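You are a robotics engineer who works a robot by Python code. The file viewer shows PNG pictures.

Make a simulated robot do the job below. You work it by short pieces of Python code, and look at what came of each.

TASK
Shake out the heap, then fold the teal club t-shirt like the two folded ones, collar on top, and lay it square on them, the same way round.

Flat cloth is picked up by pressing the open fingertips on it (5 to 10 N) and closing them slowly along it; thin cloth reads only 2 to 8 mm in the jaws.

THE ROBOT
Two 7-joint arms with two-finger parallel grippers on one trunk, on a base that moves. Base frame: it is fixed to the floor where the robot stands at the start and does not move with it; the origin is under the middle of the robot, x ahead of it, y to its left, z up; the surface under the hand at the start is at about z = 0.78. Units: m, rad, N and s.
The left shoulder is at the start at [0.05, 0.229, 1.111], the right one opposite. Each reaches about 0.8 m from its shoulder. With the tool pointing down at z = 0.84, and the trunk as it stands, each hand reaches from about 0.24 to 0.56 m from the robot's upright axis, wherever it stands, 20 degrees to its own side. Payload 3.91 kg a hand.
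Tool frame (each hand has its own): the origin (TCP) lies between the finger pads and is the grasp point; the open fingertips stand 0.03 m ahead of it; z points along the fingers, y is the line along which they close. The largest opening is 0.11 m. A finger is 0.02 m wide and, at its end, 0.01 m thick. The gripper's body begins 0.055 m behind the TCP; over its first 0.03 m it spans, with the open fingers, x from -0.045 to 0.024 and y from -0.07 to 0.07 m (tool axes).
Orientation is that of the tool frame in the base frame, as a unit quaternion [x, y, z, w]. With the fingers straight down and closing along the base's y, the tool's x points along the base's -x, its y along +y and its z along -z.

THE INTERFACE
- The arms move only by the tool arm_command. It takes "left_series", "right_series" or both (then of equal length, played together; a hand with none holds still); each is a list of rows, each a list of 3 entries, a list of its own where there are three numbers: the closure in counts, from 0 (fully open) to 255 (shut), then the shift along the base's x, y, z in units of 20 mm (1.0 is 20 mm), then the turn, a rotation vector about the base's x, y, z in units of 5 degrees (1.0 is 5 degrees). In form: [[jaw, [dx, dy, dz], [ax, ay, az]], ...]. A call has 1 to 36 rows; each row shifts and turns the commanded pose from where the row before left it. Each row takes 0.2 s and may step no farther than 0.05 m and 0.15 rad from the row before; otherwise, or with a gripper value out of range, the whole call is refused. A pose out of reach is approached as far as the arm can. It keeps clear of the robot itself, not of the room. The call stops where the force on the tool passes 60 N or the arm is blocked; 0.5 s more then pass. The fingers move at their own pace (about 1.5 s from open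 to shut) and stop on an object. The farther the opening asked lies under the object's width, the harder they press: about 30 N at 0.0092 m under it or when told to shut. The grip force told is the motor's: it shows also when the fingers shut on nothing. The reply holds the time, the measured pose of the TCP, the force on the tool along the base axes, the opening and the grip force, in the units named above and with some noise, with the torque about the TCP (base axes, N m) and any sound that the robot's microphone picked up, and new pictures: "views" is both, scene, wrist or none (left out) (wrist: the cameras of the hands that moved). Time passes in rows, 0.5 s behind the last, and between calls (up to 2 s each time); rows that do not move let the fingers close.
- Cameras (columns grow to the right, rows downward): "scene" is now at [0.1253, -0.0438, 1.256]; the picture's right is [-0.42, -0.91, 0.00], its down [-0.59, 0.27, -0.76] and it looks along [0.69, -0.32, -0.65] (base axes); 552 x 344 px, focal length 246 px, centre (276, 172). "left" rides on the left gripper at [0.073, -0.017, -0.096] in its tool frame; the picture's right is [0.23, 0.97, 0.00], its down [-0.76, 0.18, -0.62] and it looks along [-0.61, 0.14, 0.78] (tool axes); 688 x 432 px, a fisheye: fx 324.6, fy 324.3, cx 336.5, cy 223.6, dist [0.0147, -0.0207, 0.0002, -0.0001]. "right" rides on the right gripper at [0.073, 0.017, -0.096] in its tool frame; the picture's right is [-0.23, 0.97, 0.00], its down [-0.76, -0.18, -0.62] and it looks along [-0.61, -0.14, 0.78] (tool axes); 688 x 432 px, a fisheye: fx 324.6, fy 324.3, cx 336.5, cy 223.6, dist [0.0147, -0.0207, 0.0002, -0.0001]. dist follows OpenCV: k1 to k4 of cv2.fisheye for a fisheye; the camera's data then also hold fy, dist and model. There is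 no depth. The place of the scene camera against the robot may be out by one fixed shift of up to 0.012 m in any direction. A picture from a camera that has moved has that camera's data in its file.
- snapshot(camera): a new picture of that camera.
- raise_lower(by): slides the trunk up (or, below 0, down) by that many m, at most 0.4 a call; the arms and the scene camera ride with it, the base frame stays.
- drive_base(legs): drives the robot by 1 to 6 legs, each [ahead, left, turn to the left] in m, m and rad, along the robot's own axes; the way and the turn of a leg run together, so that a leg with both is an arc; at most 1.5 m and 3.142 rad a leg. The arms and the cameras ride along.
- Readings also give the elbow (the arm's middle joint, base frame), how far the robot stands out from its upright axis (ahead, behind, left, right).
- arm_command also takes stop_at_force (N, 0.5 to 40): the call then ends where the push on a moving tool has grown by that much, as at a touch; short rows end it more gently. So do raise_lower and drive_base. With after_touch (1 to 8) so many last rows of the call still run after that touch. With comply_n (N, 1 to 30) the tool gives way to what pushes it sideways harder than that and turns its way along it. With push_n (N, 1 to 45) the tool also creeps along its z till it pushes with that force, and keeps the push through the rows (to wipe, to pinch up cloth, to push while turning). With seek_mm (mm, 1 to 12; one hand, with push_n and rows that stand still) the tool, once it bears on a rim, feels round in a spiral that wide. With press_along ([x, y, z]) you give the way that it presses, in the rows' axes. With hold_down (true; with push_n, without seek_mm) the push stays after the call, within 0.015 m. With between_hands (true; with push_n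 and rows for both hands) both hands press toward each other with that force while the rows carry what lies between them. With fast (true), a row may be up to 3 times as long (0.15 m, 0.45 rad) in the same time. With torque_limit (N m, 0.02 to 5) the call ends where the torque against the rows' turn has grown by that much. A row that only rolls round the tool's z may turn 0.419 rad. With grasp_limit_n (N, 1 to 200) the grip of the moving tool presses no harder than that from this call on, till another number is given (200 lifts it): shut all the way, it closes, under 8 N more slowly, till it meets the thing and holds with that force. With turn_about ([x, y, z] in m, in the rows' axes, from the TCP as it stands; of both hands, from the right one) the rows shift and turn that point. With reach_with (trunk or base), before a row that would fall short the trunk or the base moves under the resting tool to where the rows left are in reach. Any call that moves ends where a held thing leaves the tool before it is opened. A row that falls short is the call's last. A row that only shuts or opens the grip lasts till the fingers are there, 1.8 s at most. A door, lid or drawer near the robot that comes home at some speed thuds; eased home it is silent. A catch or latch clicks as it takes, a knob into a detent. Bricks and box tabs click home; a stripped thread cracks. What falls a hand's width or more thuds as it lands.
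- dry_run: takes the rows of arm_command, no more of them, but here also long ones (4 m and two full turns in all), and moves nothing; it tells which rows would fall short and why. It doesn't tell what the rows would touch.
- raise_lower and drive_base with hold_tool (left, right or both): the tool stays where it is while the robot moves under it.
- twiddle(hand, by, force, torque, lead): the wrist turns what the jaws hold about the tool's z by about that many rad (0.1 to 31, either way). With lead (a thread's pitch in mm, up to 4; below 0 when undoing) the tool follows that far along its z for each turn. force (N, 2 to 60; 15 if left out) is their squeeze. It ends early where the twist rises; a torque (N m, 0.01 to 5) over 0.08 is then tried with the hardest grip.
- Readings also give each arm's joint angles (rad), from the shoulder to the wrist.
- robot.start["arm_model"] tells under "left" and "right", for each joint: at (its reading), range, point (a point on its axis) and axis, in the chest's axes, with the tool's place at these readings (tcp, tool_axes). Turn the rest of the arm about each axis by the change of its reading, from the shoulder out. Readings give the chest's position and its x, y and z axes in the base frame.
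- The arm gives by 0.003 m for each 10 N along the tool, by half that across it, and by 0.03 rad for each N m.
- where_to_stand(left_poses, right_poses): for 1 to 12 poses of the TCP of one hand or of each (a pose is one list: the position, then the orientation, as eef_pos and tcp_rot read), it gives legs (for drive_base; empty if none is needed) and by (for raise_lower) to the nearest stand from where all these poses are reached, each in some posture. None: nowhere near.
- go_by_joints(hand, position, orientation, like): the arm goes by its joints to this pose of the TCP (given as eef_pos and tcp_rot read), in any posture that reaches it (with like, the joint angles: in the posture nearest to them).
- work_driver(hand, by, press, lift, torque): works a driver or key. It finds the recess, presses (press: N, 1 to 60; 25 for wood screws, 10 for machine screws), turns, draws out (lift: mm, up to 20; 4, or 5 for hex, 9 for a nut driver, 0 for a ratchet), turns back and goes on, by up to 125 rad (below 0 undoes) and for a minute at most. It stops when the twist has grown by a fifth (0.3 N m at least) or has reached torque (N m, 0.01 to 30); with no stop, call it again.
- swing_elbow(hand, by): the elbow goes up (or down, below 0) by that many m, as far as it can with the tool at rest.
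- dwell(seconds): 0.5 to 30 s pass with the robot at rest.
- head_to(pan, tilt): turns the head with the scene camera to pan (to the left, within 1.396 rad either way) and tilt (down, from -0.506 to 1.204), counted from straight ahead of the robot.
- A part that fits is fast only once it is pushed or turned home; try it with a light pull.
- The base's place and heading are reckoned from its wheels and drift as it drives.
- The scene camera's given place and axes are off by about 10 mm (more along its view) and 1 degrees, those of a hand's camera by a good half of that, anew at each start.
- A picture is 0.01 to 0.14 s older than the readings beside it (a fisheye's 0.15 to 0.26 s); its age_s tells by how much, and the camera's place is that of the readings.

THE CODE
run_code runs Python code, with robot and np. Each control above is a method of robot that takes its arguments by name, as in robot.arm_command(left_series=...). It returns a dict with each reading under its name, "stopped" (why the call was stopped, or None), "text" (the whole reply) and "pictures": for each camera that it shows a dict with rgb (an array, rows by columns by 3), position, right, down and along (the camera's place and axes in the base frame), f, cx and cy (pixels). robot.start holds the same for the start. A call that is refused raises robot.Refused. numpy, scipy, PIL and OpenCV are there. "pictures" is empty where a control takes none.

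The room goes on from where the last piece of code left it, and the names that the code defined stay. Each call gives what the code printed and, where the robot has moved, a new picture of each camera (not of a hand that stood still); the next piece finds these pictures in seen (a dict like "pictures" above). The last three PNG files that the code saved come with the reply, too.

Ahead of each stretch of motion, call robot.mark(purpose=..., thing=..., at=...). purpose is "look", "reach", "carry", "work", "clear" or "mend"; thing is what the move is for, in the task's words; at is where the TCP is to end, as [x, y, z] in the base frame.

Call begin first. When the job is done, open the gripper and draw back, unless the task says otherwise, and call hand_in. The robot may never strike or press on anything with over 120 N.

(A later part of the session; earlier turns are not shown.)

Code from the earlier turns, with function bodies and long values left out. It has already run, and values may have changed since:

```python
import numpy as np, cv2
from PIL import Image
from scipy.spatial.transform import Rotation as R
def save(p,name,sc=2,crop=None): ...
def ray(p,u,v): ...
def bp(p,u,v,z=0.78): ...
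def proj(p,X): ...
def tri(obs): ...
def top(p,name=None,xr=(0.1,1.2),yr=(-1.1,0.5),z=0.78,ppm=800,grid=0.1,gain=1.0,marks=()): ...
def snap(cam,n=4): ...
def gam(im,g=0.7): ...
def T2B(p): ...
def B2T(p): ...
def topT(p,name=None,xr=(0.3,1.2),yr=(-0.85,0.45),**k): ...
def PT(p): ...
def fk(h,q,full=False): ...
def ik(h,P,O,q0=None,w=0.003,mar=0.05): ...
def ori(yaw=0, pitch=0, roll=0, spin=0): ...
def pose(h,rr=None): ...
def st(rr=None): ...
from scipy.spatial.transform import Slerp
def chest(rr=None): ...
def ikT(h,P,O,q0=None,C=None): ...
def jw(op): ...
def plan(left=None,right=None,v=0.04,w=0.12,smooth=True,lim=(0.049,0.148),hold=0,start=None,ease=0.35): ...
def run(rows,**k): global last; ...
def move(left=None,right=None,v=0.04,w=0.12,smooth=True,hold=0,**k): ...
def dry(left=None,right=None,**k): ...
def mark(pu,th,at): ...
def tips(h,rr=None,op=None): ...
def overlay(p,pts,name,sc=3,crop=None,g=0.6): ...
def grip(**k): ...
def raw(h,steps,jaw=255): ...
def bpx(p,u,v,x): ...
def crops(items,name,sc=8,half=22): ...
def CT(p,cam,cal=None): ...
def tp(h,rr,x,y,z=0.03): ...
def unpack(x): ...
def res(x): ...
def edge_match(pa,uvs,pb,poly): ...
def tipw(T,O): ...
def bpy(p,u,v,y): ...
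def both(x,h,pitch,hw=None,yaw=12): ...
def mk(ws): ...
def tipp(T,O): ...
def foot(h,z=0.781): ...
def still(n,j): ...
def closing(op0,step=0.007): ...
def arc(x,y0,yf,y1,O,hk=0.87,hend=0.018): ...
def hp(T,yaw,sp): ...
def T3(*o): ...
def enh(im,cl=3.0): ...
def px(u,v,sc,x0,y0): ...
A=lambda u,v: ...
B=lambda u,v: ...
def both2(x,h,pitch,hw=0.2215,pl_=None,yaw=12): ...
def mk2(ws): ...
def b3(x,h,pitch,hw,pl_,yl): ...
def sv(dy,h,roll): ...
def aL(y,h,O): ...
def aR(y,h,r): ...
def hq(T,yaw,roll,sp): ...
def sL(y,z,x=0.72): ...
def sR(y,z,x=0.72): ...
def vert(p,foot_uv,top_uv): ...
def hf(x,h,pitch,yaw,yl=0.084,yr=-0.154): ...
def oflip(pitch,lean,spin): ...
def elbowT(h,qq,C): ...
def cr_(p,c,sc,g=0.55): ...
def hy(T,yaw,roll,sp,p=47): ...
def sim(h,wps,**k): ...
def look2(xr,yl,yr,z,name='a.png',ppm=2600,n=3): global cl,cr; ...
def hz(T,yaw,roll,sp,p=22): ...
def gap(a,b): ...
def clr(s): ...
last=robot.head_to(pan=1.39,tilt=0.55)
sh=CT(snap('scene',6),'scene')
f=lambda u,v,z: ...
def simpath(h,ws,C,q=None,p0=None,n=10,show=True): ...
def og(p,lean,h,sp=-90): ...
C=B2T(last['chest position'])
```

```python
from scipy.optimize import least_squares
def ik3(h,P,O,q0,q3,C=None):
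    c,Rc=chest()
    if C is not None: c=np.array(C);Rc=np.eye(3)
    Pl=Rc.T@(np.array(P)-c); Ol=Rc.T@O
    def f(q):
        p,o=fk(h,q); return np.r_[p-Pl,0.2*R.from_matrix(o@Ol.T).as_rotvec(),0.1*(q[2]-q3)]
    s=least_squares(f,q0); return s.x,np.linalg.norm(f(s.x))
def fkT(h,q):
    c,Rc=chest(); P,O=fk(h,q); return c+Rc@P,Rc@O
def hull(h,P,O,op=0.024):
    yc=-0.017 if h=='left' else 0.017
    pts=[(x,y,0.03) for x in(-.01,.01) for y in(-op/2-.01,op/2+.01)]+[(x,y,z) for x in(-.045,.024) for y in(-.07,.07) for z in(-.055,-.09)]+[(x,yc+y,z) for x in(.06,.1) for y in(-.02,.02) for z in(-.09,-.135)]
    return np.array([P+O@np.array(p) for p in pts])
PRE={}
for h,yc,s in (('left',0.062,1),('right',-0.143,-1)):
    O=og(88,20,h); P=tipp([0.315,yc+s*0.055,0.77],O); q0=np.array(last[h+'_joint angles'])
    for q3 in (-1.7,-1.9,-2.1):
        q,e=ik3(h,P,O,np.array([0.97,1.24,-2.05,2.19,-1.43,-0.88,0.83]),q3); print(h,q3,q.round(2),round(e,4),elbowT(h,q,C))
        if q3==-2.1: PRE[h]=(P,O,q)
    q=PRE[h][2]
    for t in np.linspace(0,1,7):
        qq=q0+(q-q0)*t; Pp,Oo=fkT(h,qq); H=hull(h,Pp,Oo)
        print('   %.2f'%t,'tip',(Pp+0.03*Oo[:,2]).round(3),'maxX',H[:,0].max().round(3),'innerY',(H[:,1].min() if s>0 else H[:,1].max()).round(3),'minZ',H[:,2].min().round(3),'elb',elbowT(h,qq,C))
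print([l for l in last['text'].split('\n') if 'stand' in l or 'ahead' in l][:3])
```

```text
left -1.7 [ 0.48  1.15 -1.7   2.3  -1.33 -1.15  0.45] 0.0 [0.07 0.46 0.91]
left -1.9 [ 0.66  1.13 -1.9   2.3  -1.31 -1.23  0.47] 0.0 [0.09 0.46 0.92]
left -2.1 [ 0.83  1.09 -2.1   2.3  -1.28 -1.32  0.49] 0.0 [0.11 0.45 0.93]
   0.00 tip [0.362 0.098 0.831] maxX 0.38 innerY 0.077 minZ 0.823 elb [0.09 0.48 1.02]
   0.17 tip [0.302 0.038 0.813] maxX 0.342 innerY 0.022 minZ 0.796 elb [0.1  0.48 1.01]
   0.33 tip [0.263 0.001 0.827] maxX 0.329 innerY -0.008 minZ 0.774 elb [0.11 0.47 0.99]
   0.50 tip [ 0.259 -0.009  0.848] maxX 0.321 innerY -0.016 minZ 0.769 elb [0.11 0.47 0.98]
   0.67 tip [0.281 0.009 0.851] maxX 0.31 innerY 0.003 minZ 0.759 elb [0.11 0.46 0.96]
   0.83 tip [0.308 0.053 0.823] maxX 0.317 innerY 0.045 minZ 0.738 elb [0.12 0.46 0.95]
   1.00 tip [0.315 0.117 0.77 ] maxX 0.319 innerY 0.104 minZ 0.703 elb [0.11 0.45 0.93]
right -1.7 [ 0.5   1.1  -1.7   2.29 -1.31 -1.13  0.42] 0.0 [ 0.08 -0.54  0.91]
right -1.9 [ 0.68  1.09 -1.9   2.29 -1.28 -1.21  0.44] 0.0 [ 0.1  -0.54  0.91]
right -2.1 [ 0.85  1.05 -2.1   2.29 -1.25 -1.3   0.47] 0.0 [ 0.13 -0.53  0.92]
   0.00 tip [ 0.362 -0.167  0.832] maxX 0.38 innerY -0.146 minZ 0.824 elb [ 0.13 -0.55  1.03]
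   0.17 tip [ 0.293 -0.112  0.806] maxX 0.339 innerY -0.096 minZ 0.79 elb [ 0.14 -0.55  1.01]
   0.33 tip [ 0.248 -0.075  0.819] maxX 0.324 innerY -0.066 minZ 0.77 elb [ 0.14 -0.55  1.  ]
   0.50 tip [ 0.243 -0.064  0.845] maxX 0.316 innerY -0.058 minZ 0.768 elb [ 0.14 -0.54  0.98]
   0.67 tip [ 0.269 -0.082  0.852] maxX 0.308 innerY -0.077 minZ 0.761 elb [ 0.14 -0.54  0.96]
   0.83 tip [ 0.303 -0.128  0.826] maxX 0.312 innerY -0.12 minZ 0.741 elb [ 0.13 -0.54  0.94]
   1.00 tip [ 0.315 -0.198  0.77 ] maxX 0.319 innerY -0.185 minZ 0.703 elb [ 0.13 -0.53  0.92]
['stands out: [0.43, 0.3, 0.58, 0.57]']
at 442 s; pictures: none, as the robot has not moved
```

```python
def gbj(h,P,O,q):
    global last
    OB=np.stack([T2B(O[:,i]) for i in range(3)],1)
    last=robot.go_by_joints(hand=h,position=[float(x) for x in T2B(P)],orientation=[float(x) for x in R.from_matrix(OB).as_quat()],like=[float(x) for x in q])
    print(last['stopped'])
mark('reach','folded teal club t-shirt (open end, both corners)',tipp([0.415,0.062,0.786],og(88,20,'left')))
gbj('left',*PRE['left']); st()
```

```text
None
t 444.6 stopped None chest [-0.046 -0.044  1.044]
left [0.2869 0.1268 0.7713] z [ 0.94 -0.34 -0.03] y [0.04 0.   1.  ] F [-1.2 -0.2  0. ] open 0.024 grip 0.2 q [ 0.76  1.11 -2.01  2.3  -1.29 -1.28  0.48] elb [0.11 0.45 0.93]
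right [ 0.3437 -0.1834  0.8496] z [ 0.62  0.52 -0.59] y [ 0.64 -0.77  0.  ] F [ 0.   0.3 -0.4] open 0.0244 grip 0.1 q [ 1.52  1.2  -1.89  2.47 -2.7   0.68  1.07] elb [ 0.13 -0.56  1.03]
at 445 s; pictures: scene, left
```

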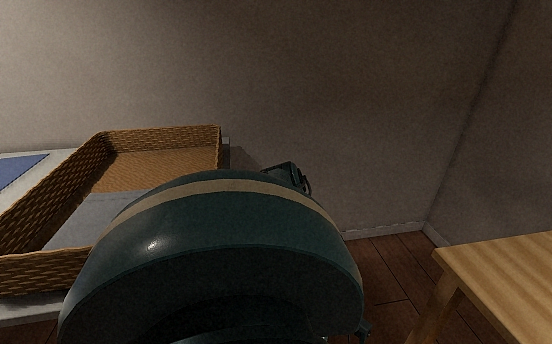

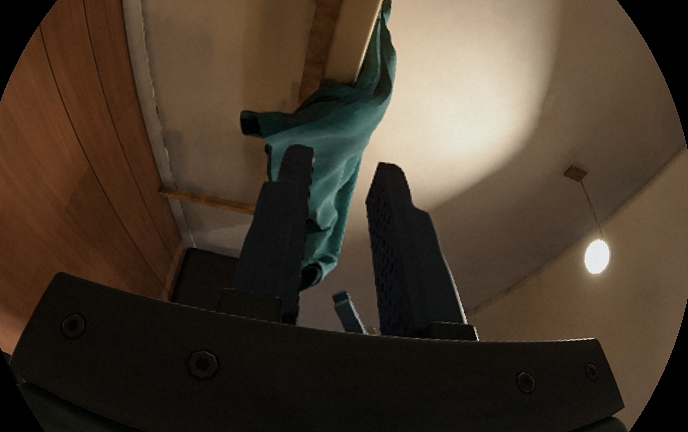

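```python
gbj('right',*PRE['right'])
last=robot.head_to(pan=-0.35,tilt=0.85); st()
cl,cr=CT(snap('left',5),'left'),CT(snap('right',5),'right'); cs=CT(snap('scene',6),'scene')
a=np.rot90(cr_(cl,(200,0,440,320),4,0.5),1); b=np.rot90(cr_(cr,(240,0,480,320),4,0.5),-1)
Image.fromarray(a.copy()).save('a.png'); Image.fromarray(b.copy()).save('b.png'); save(gam(cs['rgb'],0.6),'s.png',2.5)
print(cl['position'],cr['position'])
```

```text
None
t 449.9 stopped None chest [-0.046 -0.044  1.043]
left [0.2871 0.1269 0.7713] z [ 0.94 -0.34 -0.03] y [ 0.03 -0.    1.  ] F [-1.1 -0.3 -0.5] open 0.024 grip 0.0 q [ 0.76  1.11 -2.01  2.31 -1.29 -1.28  0.48] elb [0.11 0.45 0.93]
right [ 0.2869 -0.208   0.7716] z [ 0.94  0.34 -0.03] y [-0.04  0.   -1.  ] F [ 0.3  0.6 -0.2] open 0.0244 grip 0.0 q [ 0.79  1.07 -2.02  2.3  -1.26 -1.27  0.46] elb [ 0.11 -0.54  0.92]
[0.23332309 0.21288938 0.75637168] [ 0.21988575 -0.30642453  0.75148781]
at 450 s; pictures: scene, right, a.png, b.png, s.png
```

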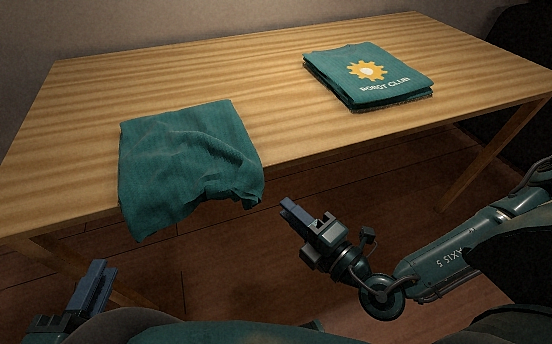

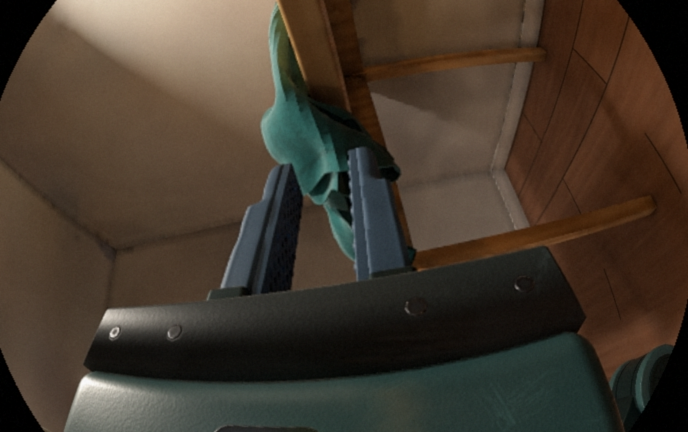

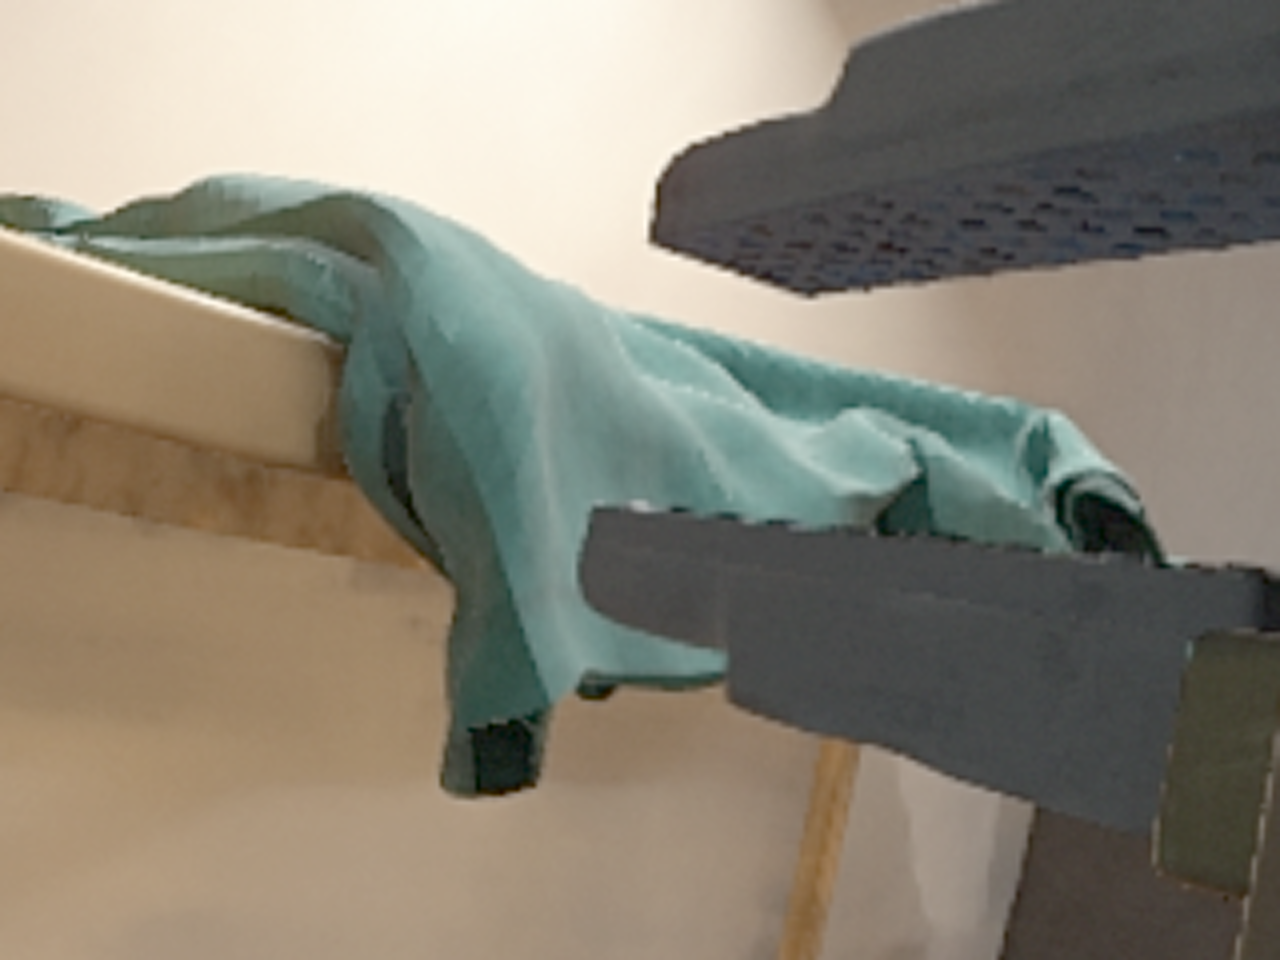

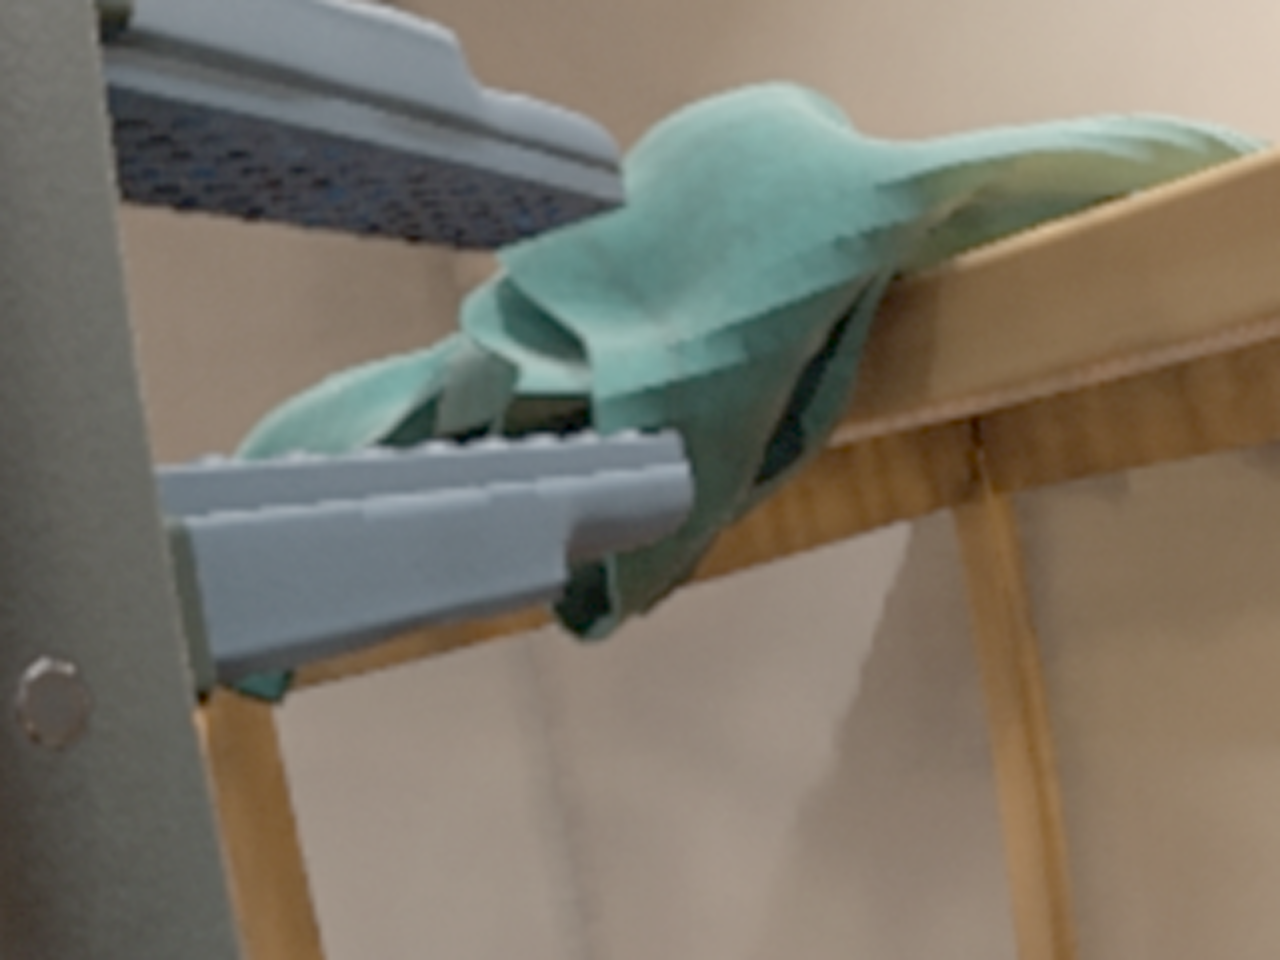

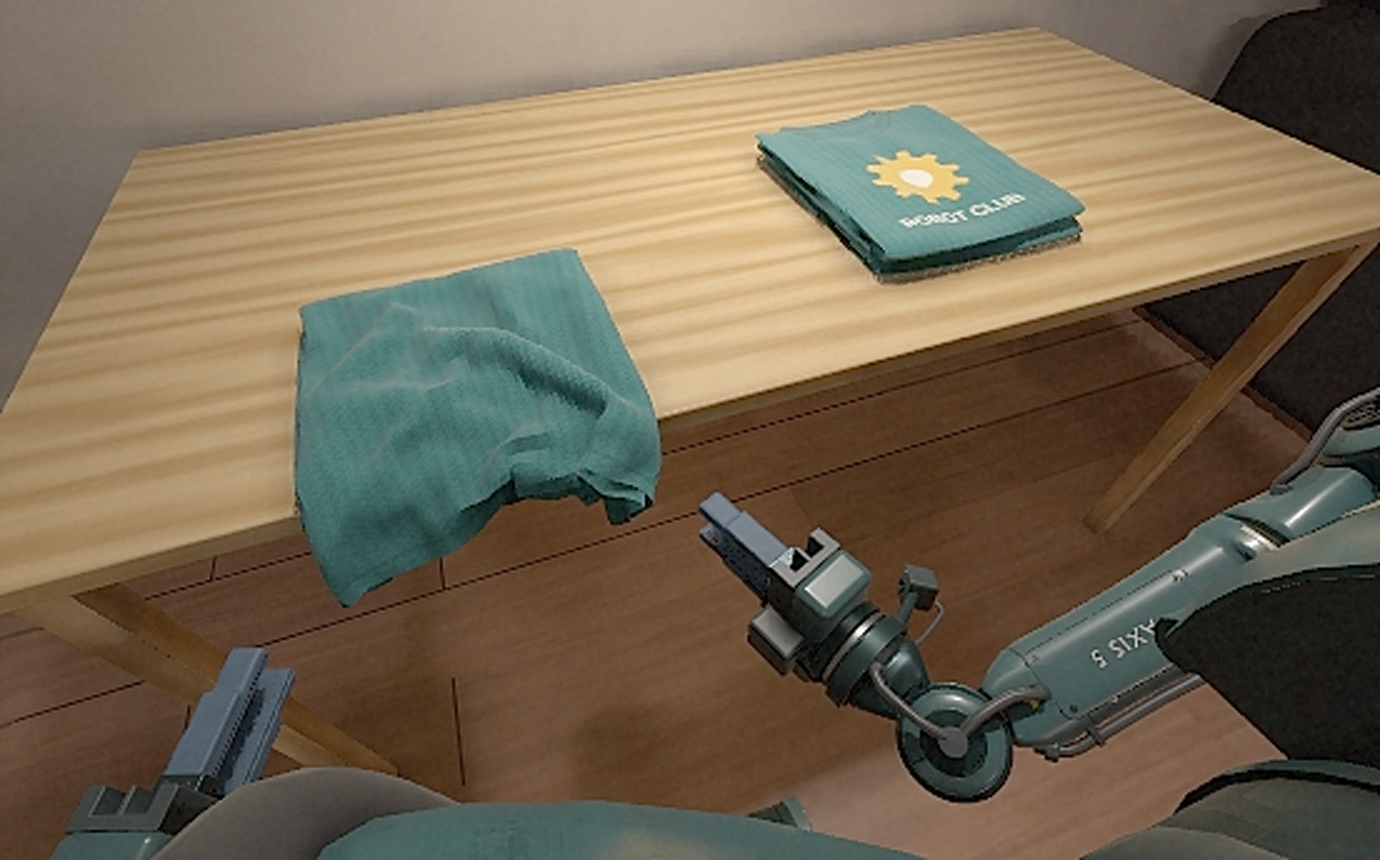

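```python
def side(p,y,xr=(0.3,0.5),zr=(0.69,0.85),ppm=3600,g=0.5,h=None):
    xs=np.arange(xr[0],xr[1],1/ppm); zs=np.arange(zr[1],zr[0],-1/ppm); X,Z=np.meshgrid(xs,zs)
    uv=proj(p,np.stack([X,np.full_like(X,y),Z],-1)).astype(np.float32)
    im=cv2.remap(np.ascontiguousarray(gam(p['rgb'],g)),uv[...,0],uv[...,1],cv2.INTER_CUBIC); ov=im.copy()
    for x in np.arange(np.ceil(xr[0]/0.02)*0.02,xr[1],0.02):
        c=int((x-xr[0])*ppm); cv2.line(ov,(c,0),(c,im.shape[0]),(255,255,255),1); cv2.putText(im,'%.2f'%x,(c+2,12),0,0.45,(255,0,0),1); cv2.putText(ov,'%.2f'%x,(c+2,12),0,0.45,(255,0,0),1)
    for z in np.arange(np.ceil(zr[0]/0.02)*0.02,zr[1],0.02):
        r=int((zr[1]-z)*ppm); cv2.line(ov,(0,r),(im.shape[1],r),(255,255,255),1); cv2.putText(im,'%.2f'%z,(2,r-2),0,0.45,(255,0,0),1); cv2.putText(ov,'%.2f'%z,(2,r-2),0,0.45,(255,0,0),1)
    return cv2.addWeighted(im,0.7,ov,0.3,0)
Image.fromarray(np.hstack([side(cl,0.092),side(cr,-0.172)])).save('a.png')
f=lambda u,v,z: bp(cs,np.array((u+.5)/2.5-.5),np.array((v+.5)/2.5-.5),z).round(3)
print('table right far',f(1037,27,0.779),'right near',f(1379,178,0.779),'leg foot',f(1097,530,0),'dark thing floor',f(1140,310,0),f(1310,435,0))
print('stack',f(757,137,0.806),f(915,104,0.806),f(1083,207,0.806),f(888,258,0.806),'packet fold',f(301,307,0.795),f(576,249,0.795))
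print('edge',f(0,598,0.779),f(293,512,0.779),f(662,417,0.779),f(1379,232,0.779))
top(dict(cs,rgb=gam(cs['rgb'],0.6)),'t.png',xr=(0.3,0.95),yr=(-0.85,0.2),z=0.80,ppm=1200,grid=0.05);
```

```text
table right far [ 1.129 -1.228  0.779] right near [ 0.472 -1.209  0.779] leg foot [ 0.427 -1.181  0.   ] dark thing floor [ 0.983 -1.89   0.   ] [ 0.45  -1.881  0.   ]
stack [ 0.833 -0.48   0.806] [ 0.846 -0.743  0.806] [ 0.524 -0.751  0.806] [ 0.518 -0.485  0.806] packet fold [0.675 0.099 0.795] [ 0.675 -0.185  0.795]
edge [0.422 0.294 0.779] [0.425 0.104 0.779] [ 0.414 -0.195  0.779] [ 0.385 -1.075  0.779]
at 450 s; pictures: a.png, t.png
```

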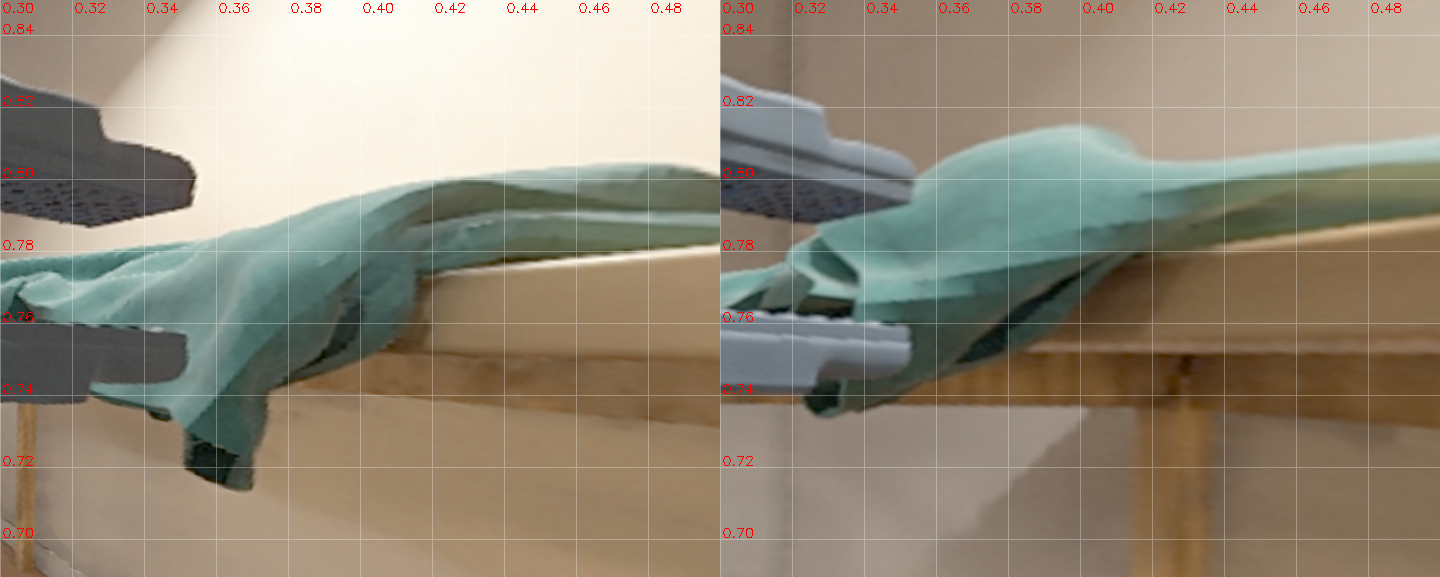

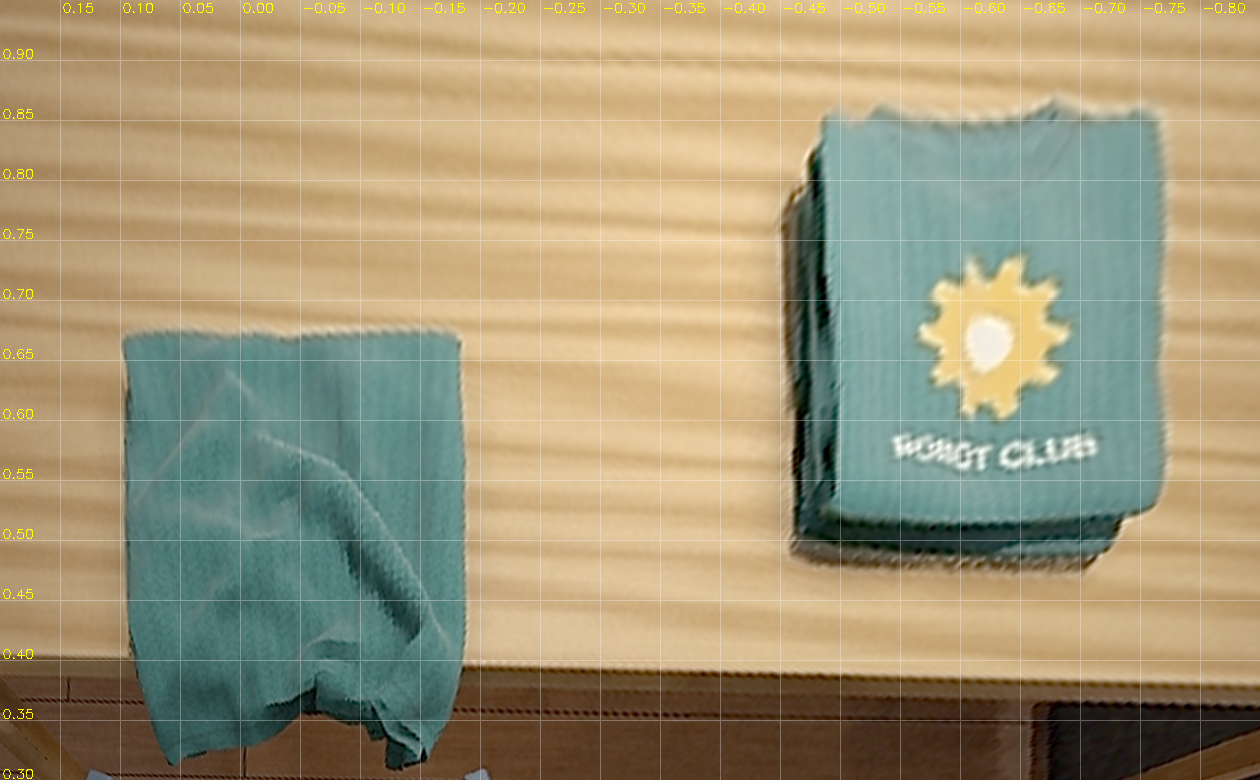

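```python
OL,OR=og(88,20,'left'),og(88,20,'right')
def gL(x,y,z,j=None,p=88): O=og(p,20,'left'); return (tipp([x,y,z],O),O)+(() if j is None else (j,))
def gR(x,y,z,j=None,p=88): O=og(p,20,'right'); return (tipp([x,y,z],O),O)+(() if j is None else (j,))
move(left=[gL(0.333,0.098,0.759,0)],right=[gR(0.322,-0.183,0.771,0)],v=0.006)
print(last['left_opening'],last['right_opening'])
wl=[gL(0.38,0.077,0.759),gL(0.428,0.061,0.759)]; wr=[gR(0.37,-0.162,0.771),gR(0.416,-0.145,0.771)]
move(left=wl,right=wr,v=0.016,hold=1); st()
def sides(name='a.png',n=4):
    global cl,cr
    cl,cr=CT(snap('left',n),'left'),CT(snap('right',n),'right')
    a=np.rot90(cr_(cl,(110,40,590,340),2.2,0.5),1); b=np.rot90(cr_(cr,(90,40,570,340),2.2,0.5),-1)
    Image.fromarray(np.hstack([a,b]).copy()).save(name)
sides()
```

```text
0.11 0.11
t 453.2 stopped None chest [-0.046 -0.044  1.044]
left [0.4004 0.0717 0.7597] z [ 0.94 -0.34 -0.03] y [0.03 0.   1.  ] F [-1.2 -0.1 -0.4] open 0.11 grip 0.0 q [ 0.9   0.84 -1.86  2.03 -0.99 -1.14  0.47] elb [0.18 0.4  0.9 ]
right [ 0.3887 -0.155   0.7728] z [ 0.94  0.34 -0.03] y [-0.03 -0.   -1.  ] F [ 0.1  0.5 -0.2] open 0.11 grip 0.1 q [ 0.92  0.82 -1.86  2.08 -0.97 -1.15  0.41] elb [ 0.17 -0.49  0.9 ]
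at 454 s; pictures: scene, right, left, a.png
```

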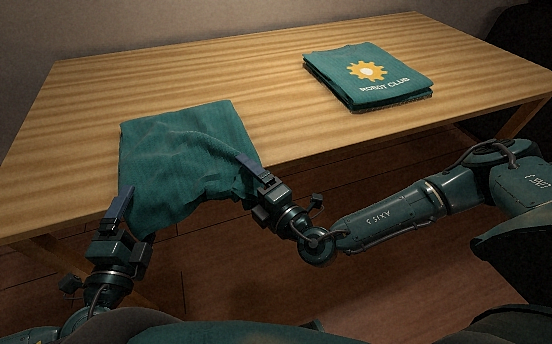

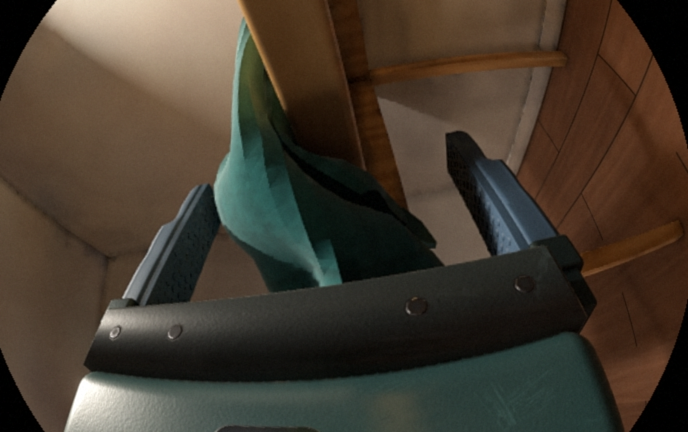

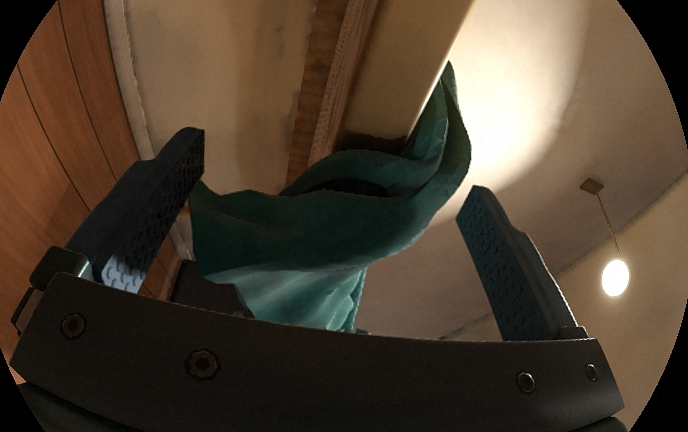

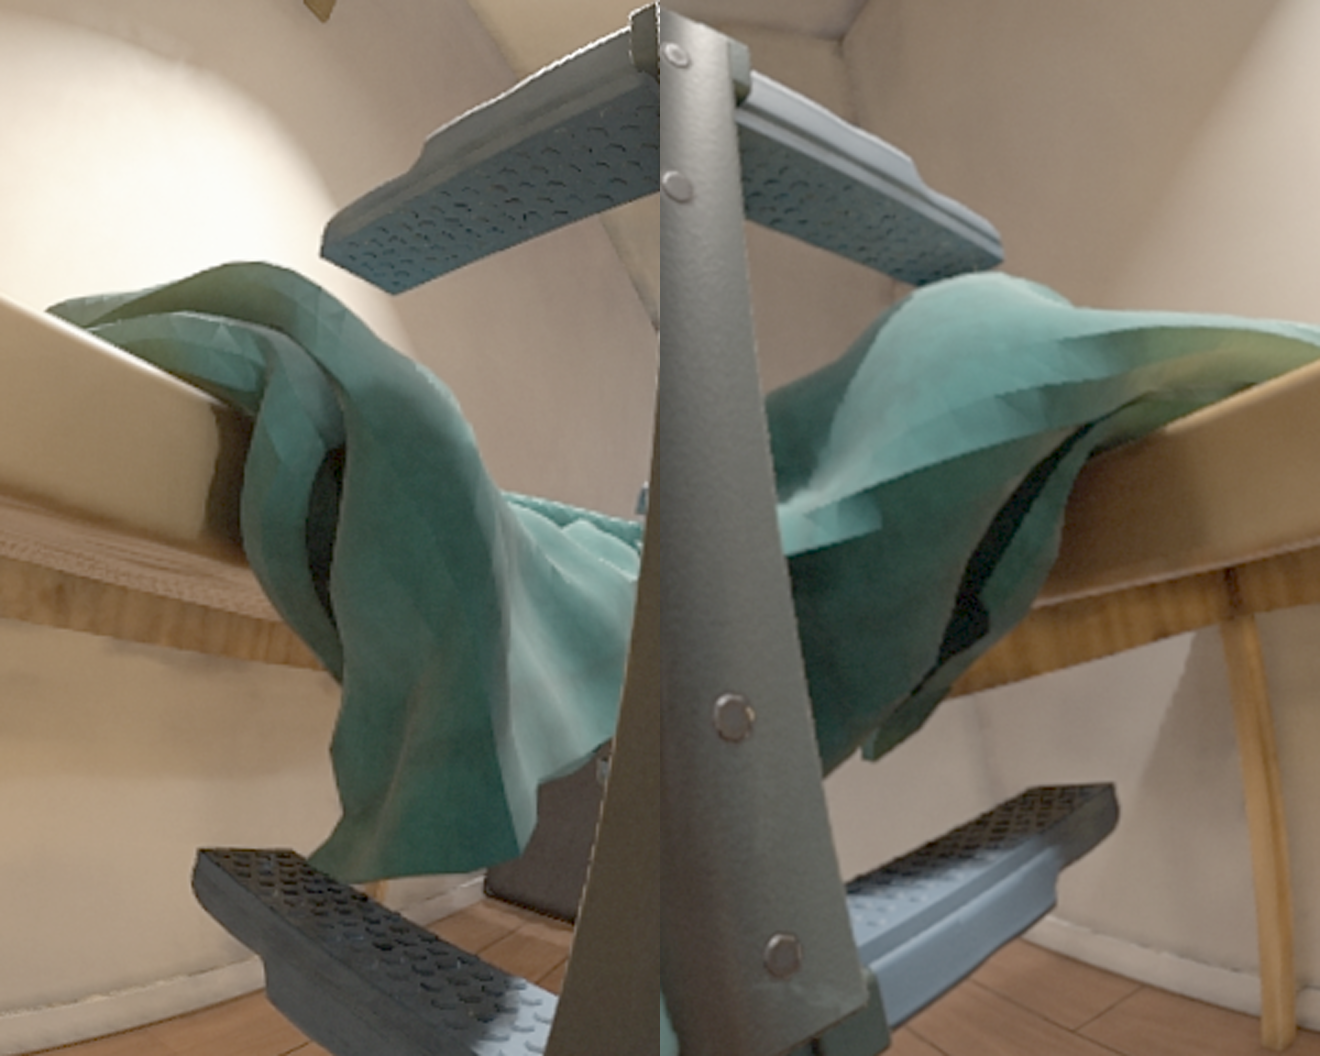

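```python
def drawedge(p,X0,z,ys,slope=0.02):
    return np.array([[X0+slope*(y-ys[0]),y,z] for y in np.linspace(ys[0],ys[1],12)])
a=overlay(cl,np.vstack([drawedge(cl,0.425,0.779,(0.1,0.2)),drawedge(cl,0.425,0.754,(0.1,0.2)),tips('left')]),None,sc=2.5,crop=(150,0,550,300),g=0.5)
b=overlay(cr,np.vstack([drawedge(cr,0.4135,0.779,(-0.18,-0.28)),drawedge(cr,0.4135,0.754,(-0.18,-0.28)),tips('right')]),None,sc=2.5,crop=(140,0,540,300),g=0.5)
Image.fromarray(np.hstack([a,b])).save('a.png'); print(cl['position'],cr['position'])
cs=CT(snap('scene',8),'scene'); Image.fromarray(cr_(cs,(70,120,310,280),6,0.55)).save('s.png')
```

```text
[0.34631938 0.15761436 0.74458659] [ 0.32212873 -0.25339145  0.75276741]
at 454 s; pictures: a.png, s.png
```

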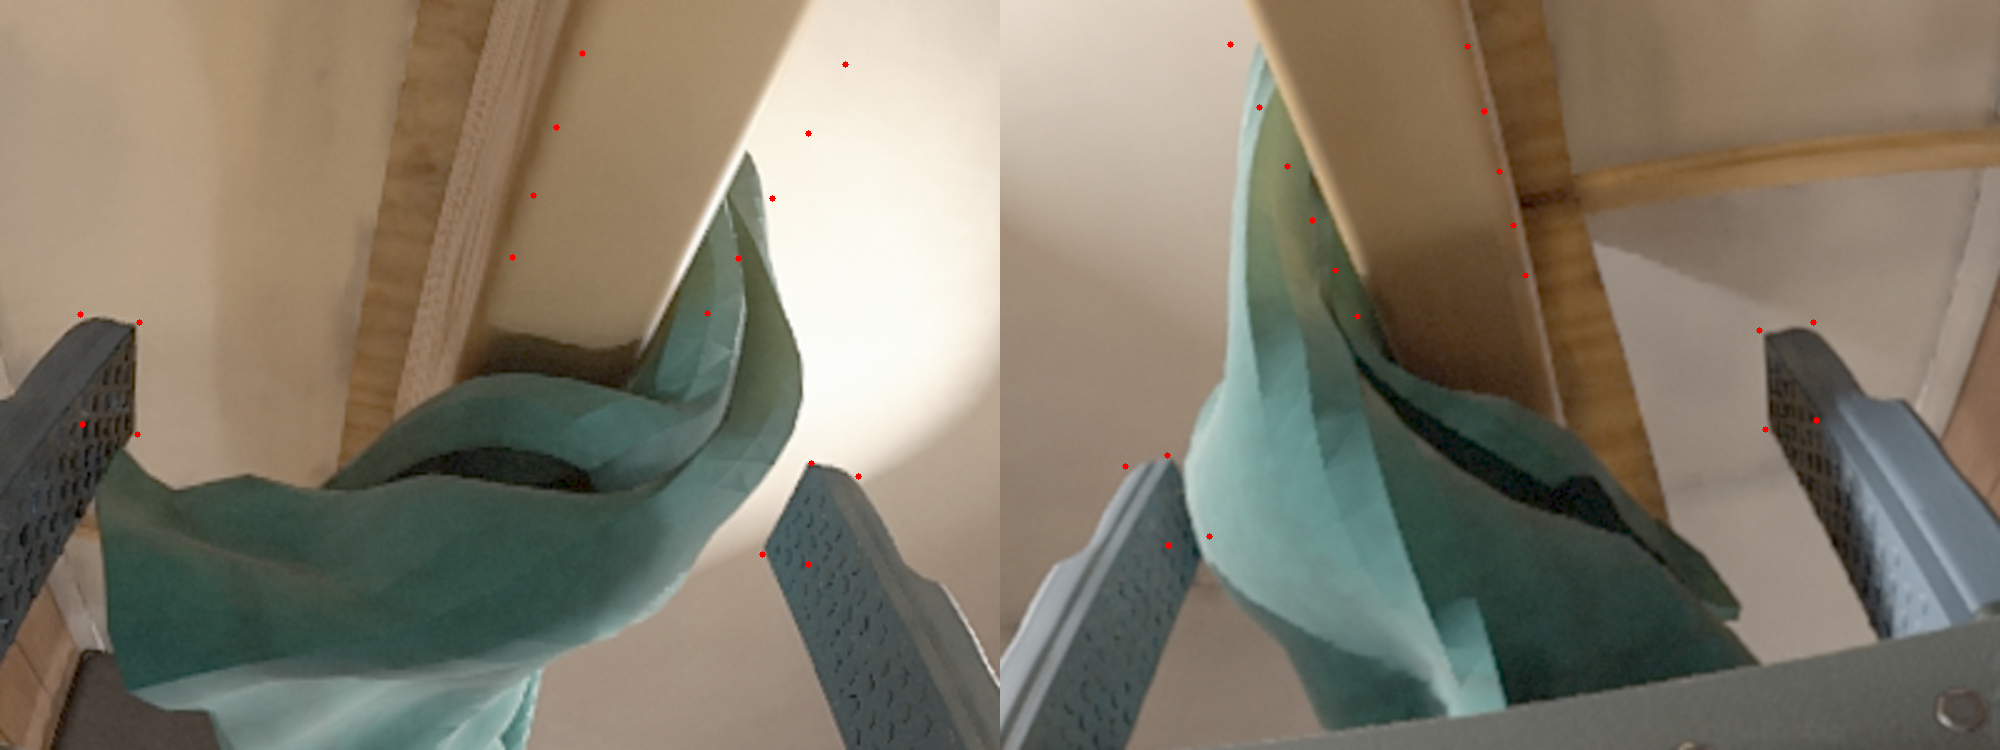

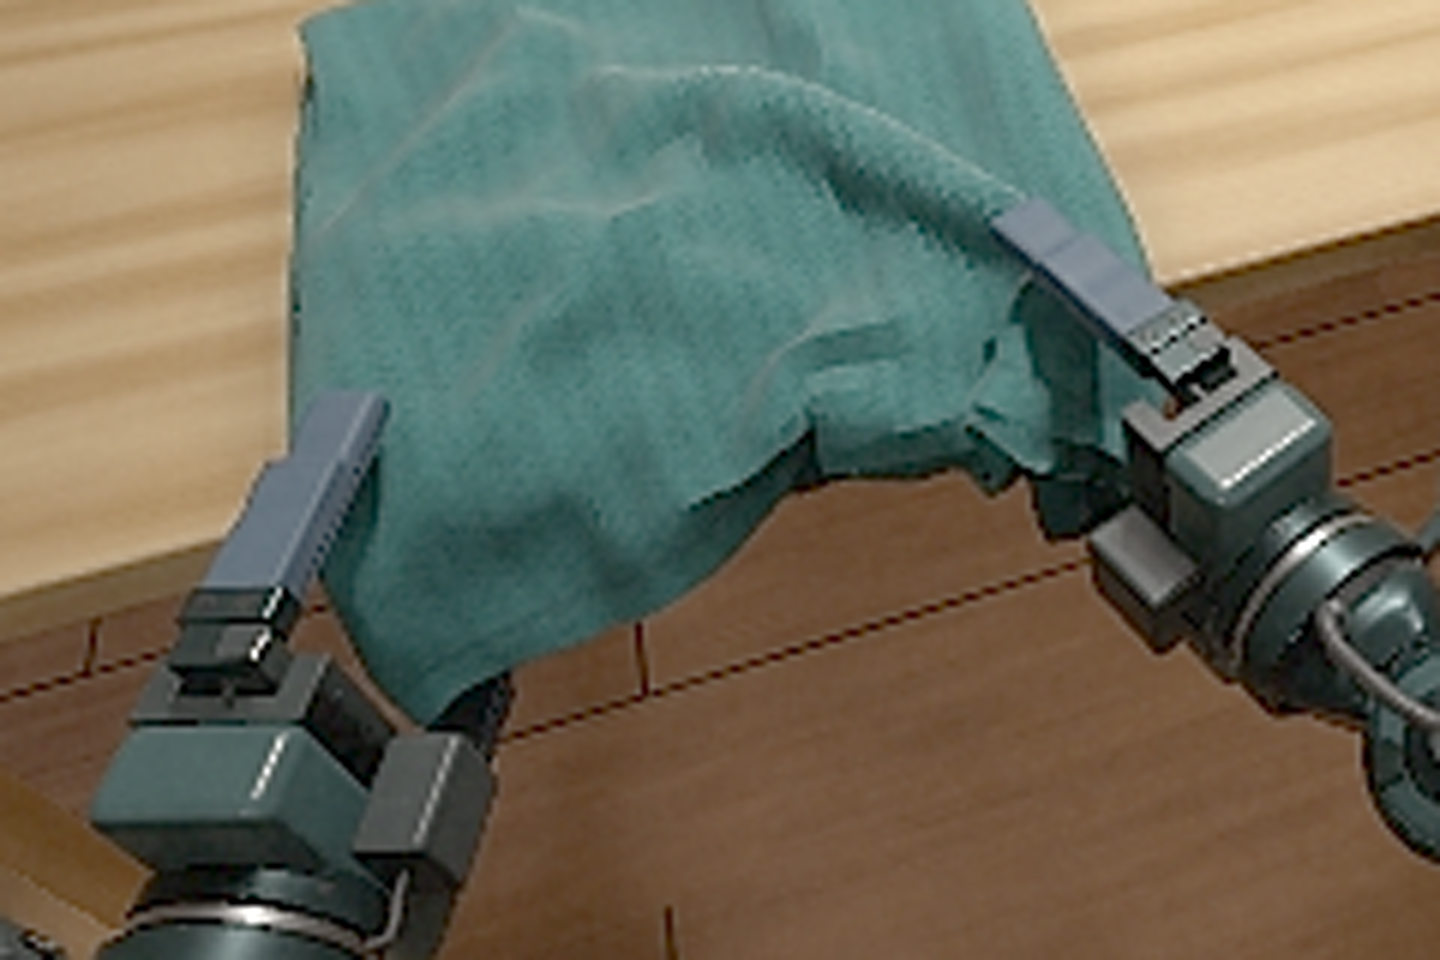

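```python
wl=[gL(0.412,0.064,0.777),gL(0.402,0.066,0.795),gL(0.403,0.066,0.80,jw(0.08)),gL(0.408,0.064,0.796,jw(0.05))]
wr=[gR(0.402,-0.147,0.785),gR(0.392,-0.149,0.798),gR(0.393,-0.149,0.802,jw(0.08)),gR(0.398,-0.147,0.799,jw(0.05))]
move(left=wl,right=wr,v=0.007,hold=3); st()
sides()
cs=CT(snap('scene',8),'scene'); Image.fromarray(cr_(cs,(70,120,310,280),6,0.55)).save('s.png')
```

```text
t 456.2 stopped None chest [-0.046 -0.044  1.044]
left [0.3799 0.0742 0.7972] z [ 0.94 -0.34 -0.03] y [ 0.03 -0.    1.  ] F [-1.2 -0.  -0.3] open 0.0499 grip 0.1 q [ 0.92  0.92 -1.84  2.2  -0.94 -1.17  0.36] elb [0.17 0.42 0.92]
right [ 0.3691 -0.1576  0.7995] z [ 0.94  0.34 -0.03] y [-0.04 -0.   -1.  ] F [-0.4  0.7 -0.3] open 0.0497 grip 0.4 q [ 0.92  0.88 -1.85  2.21 -0.93 -1.18  0.33] elb [ 0.16 -0.5   0.91]
at 456 s; pictures: scene, right, left, a.png, s.png
```

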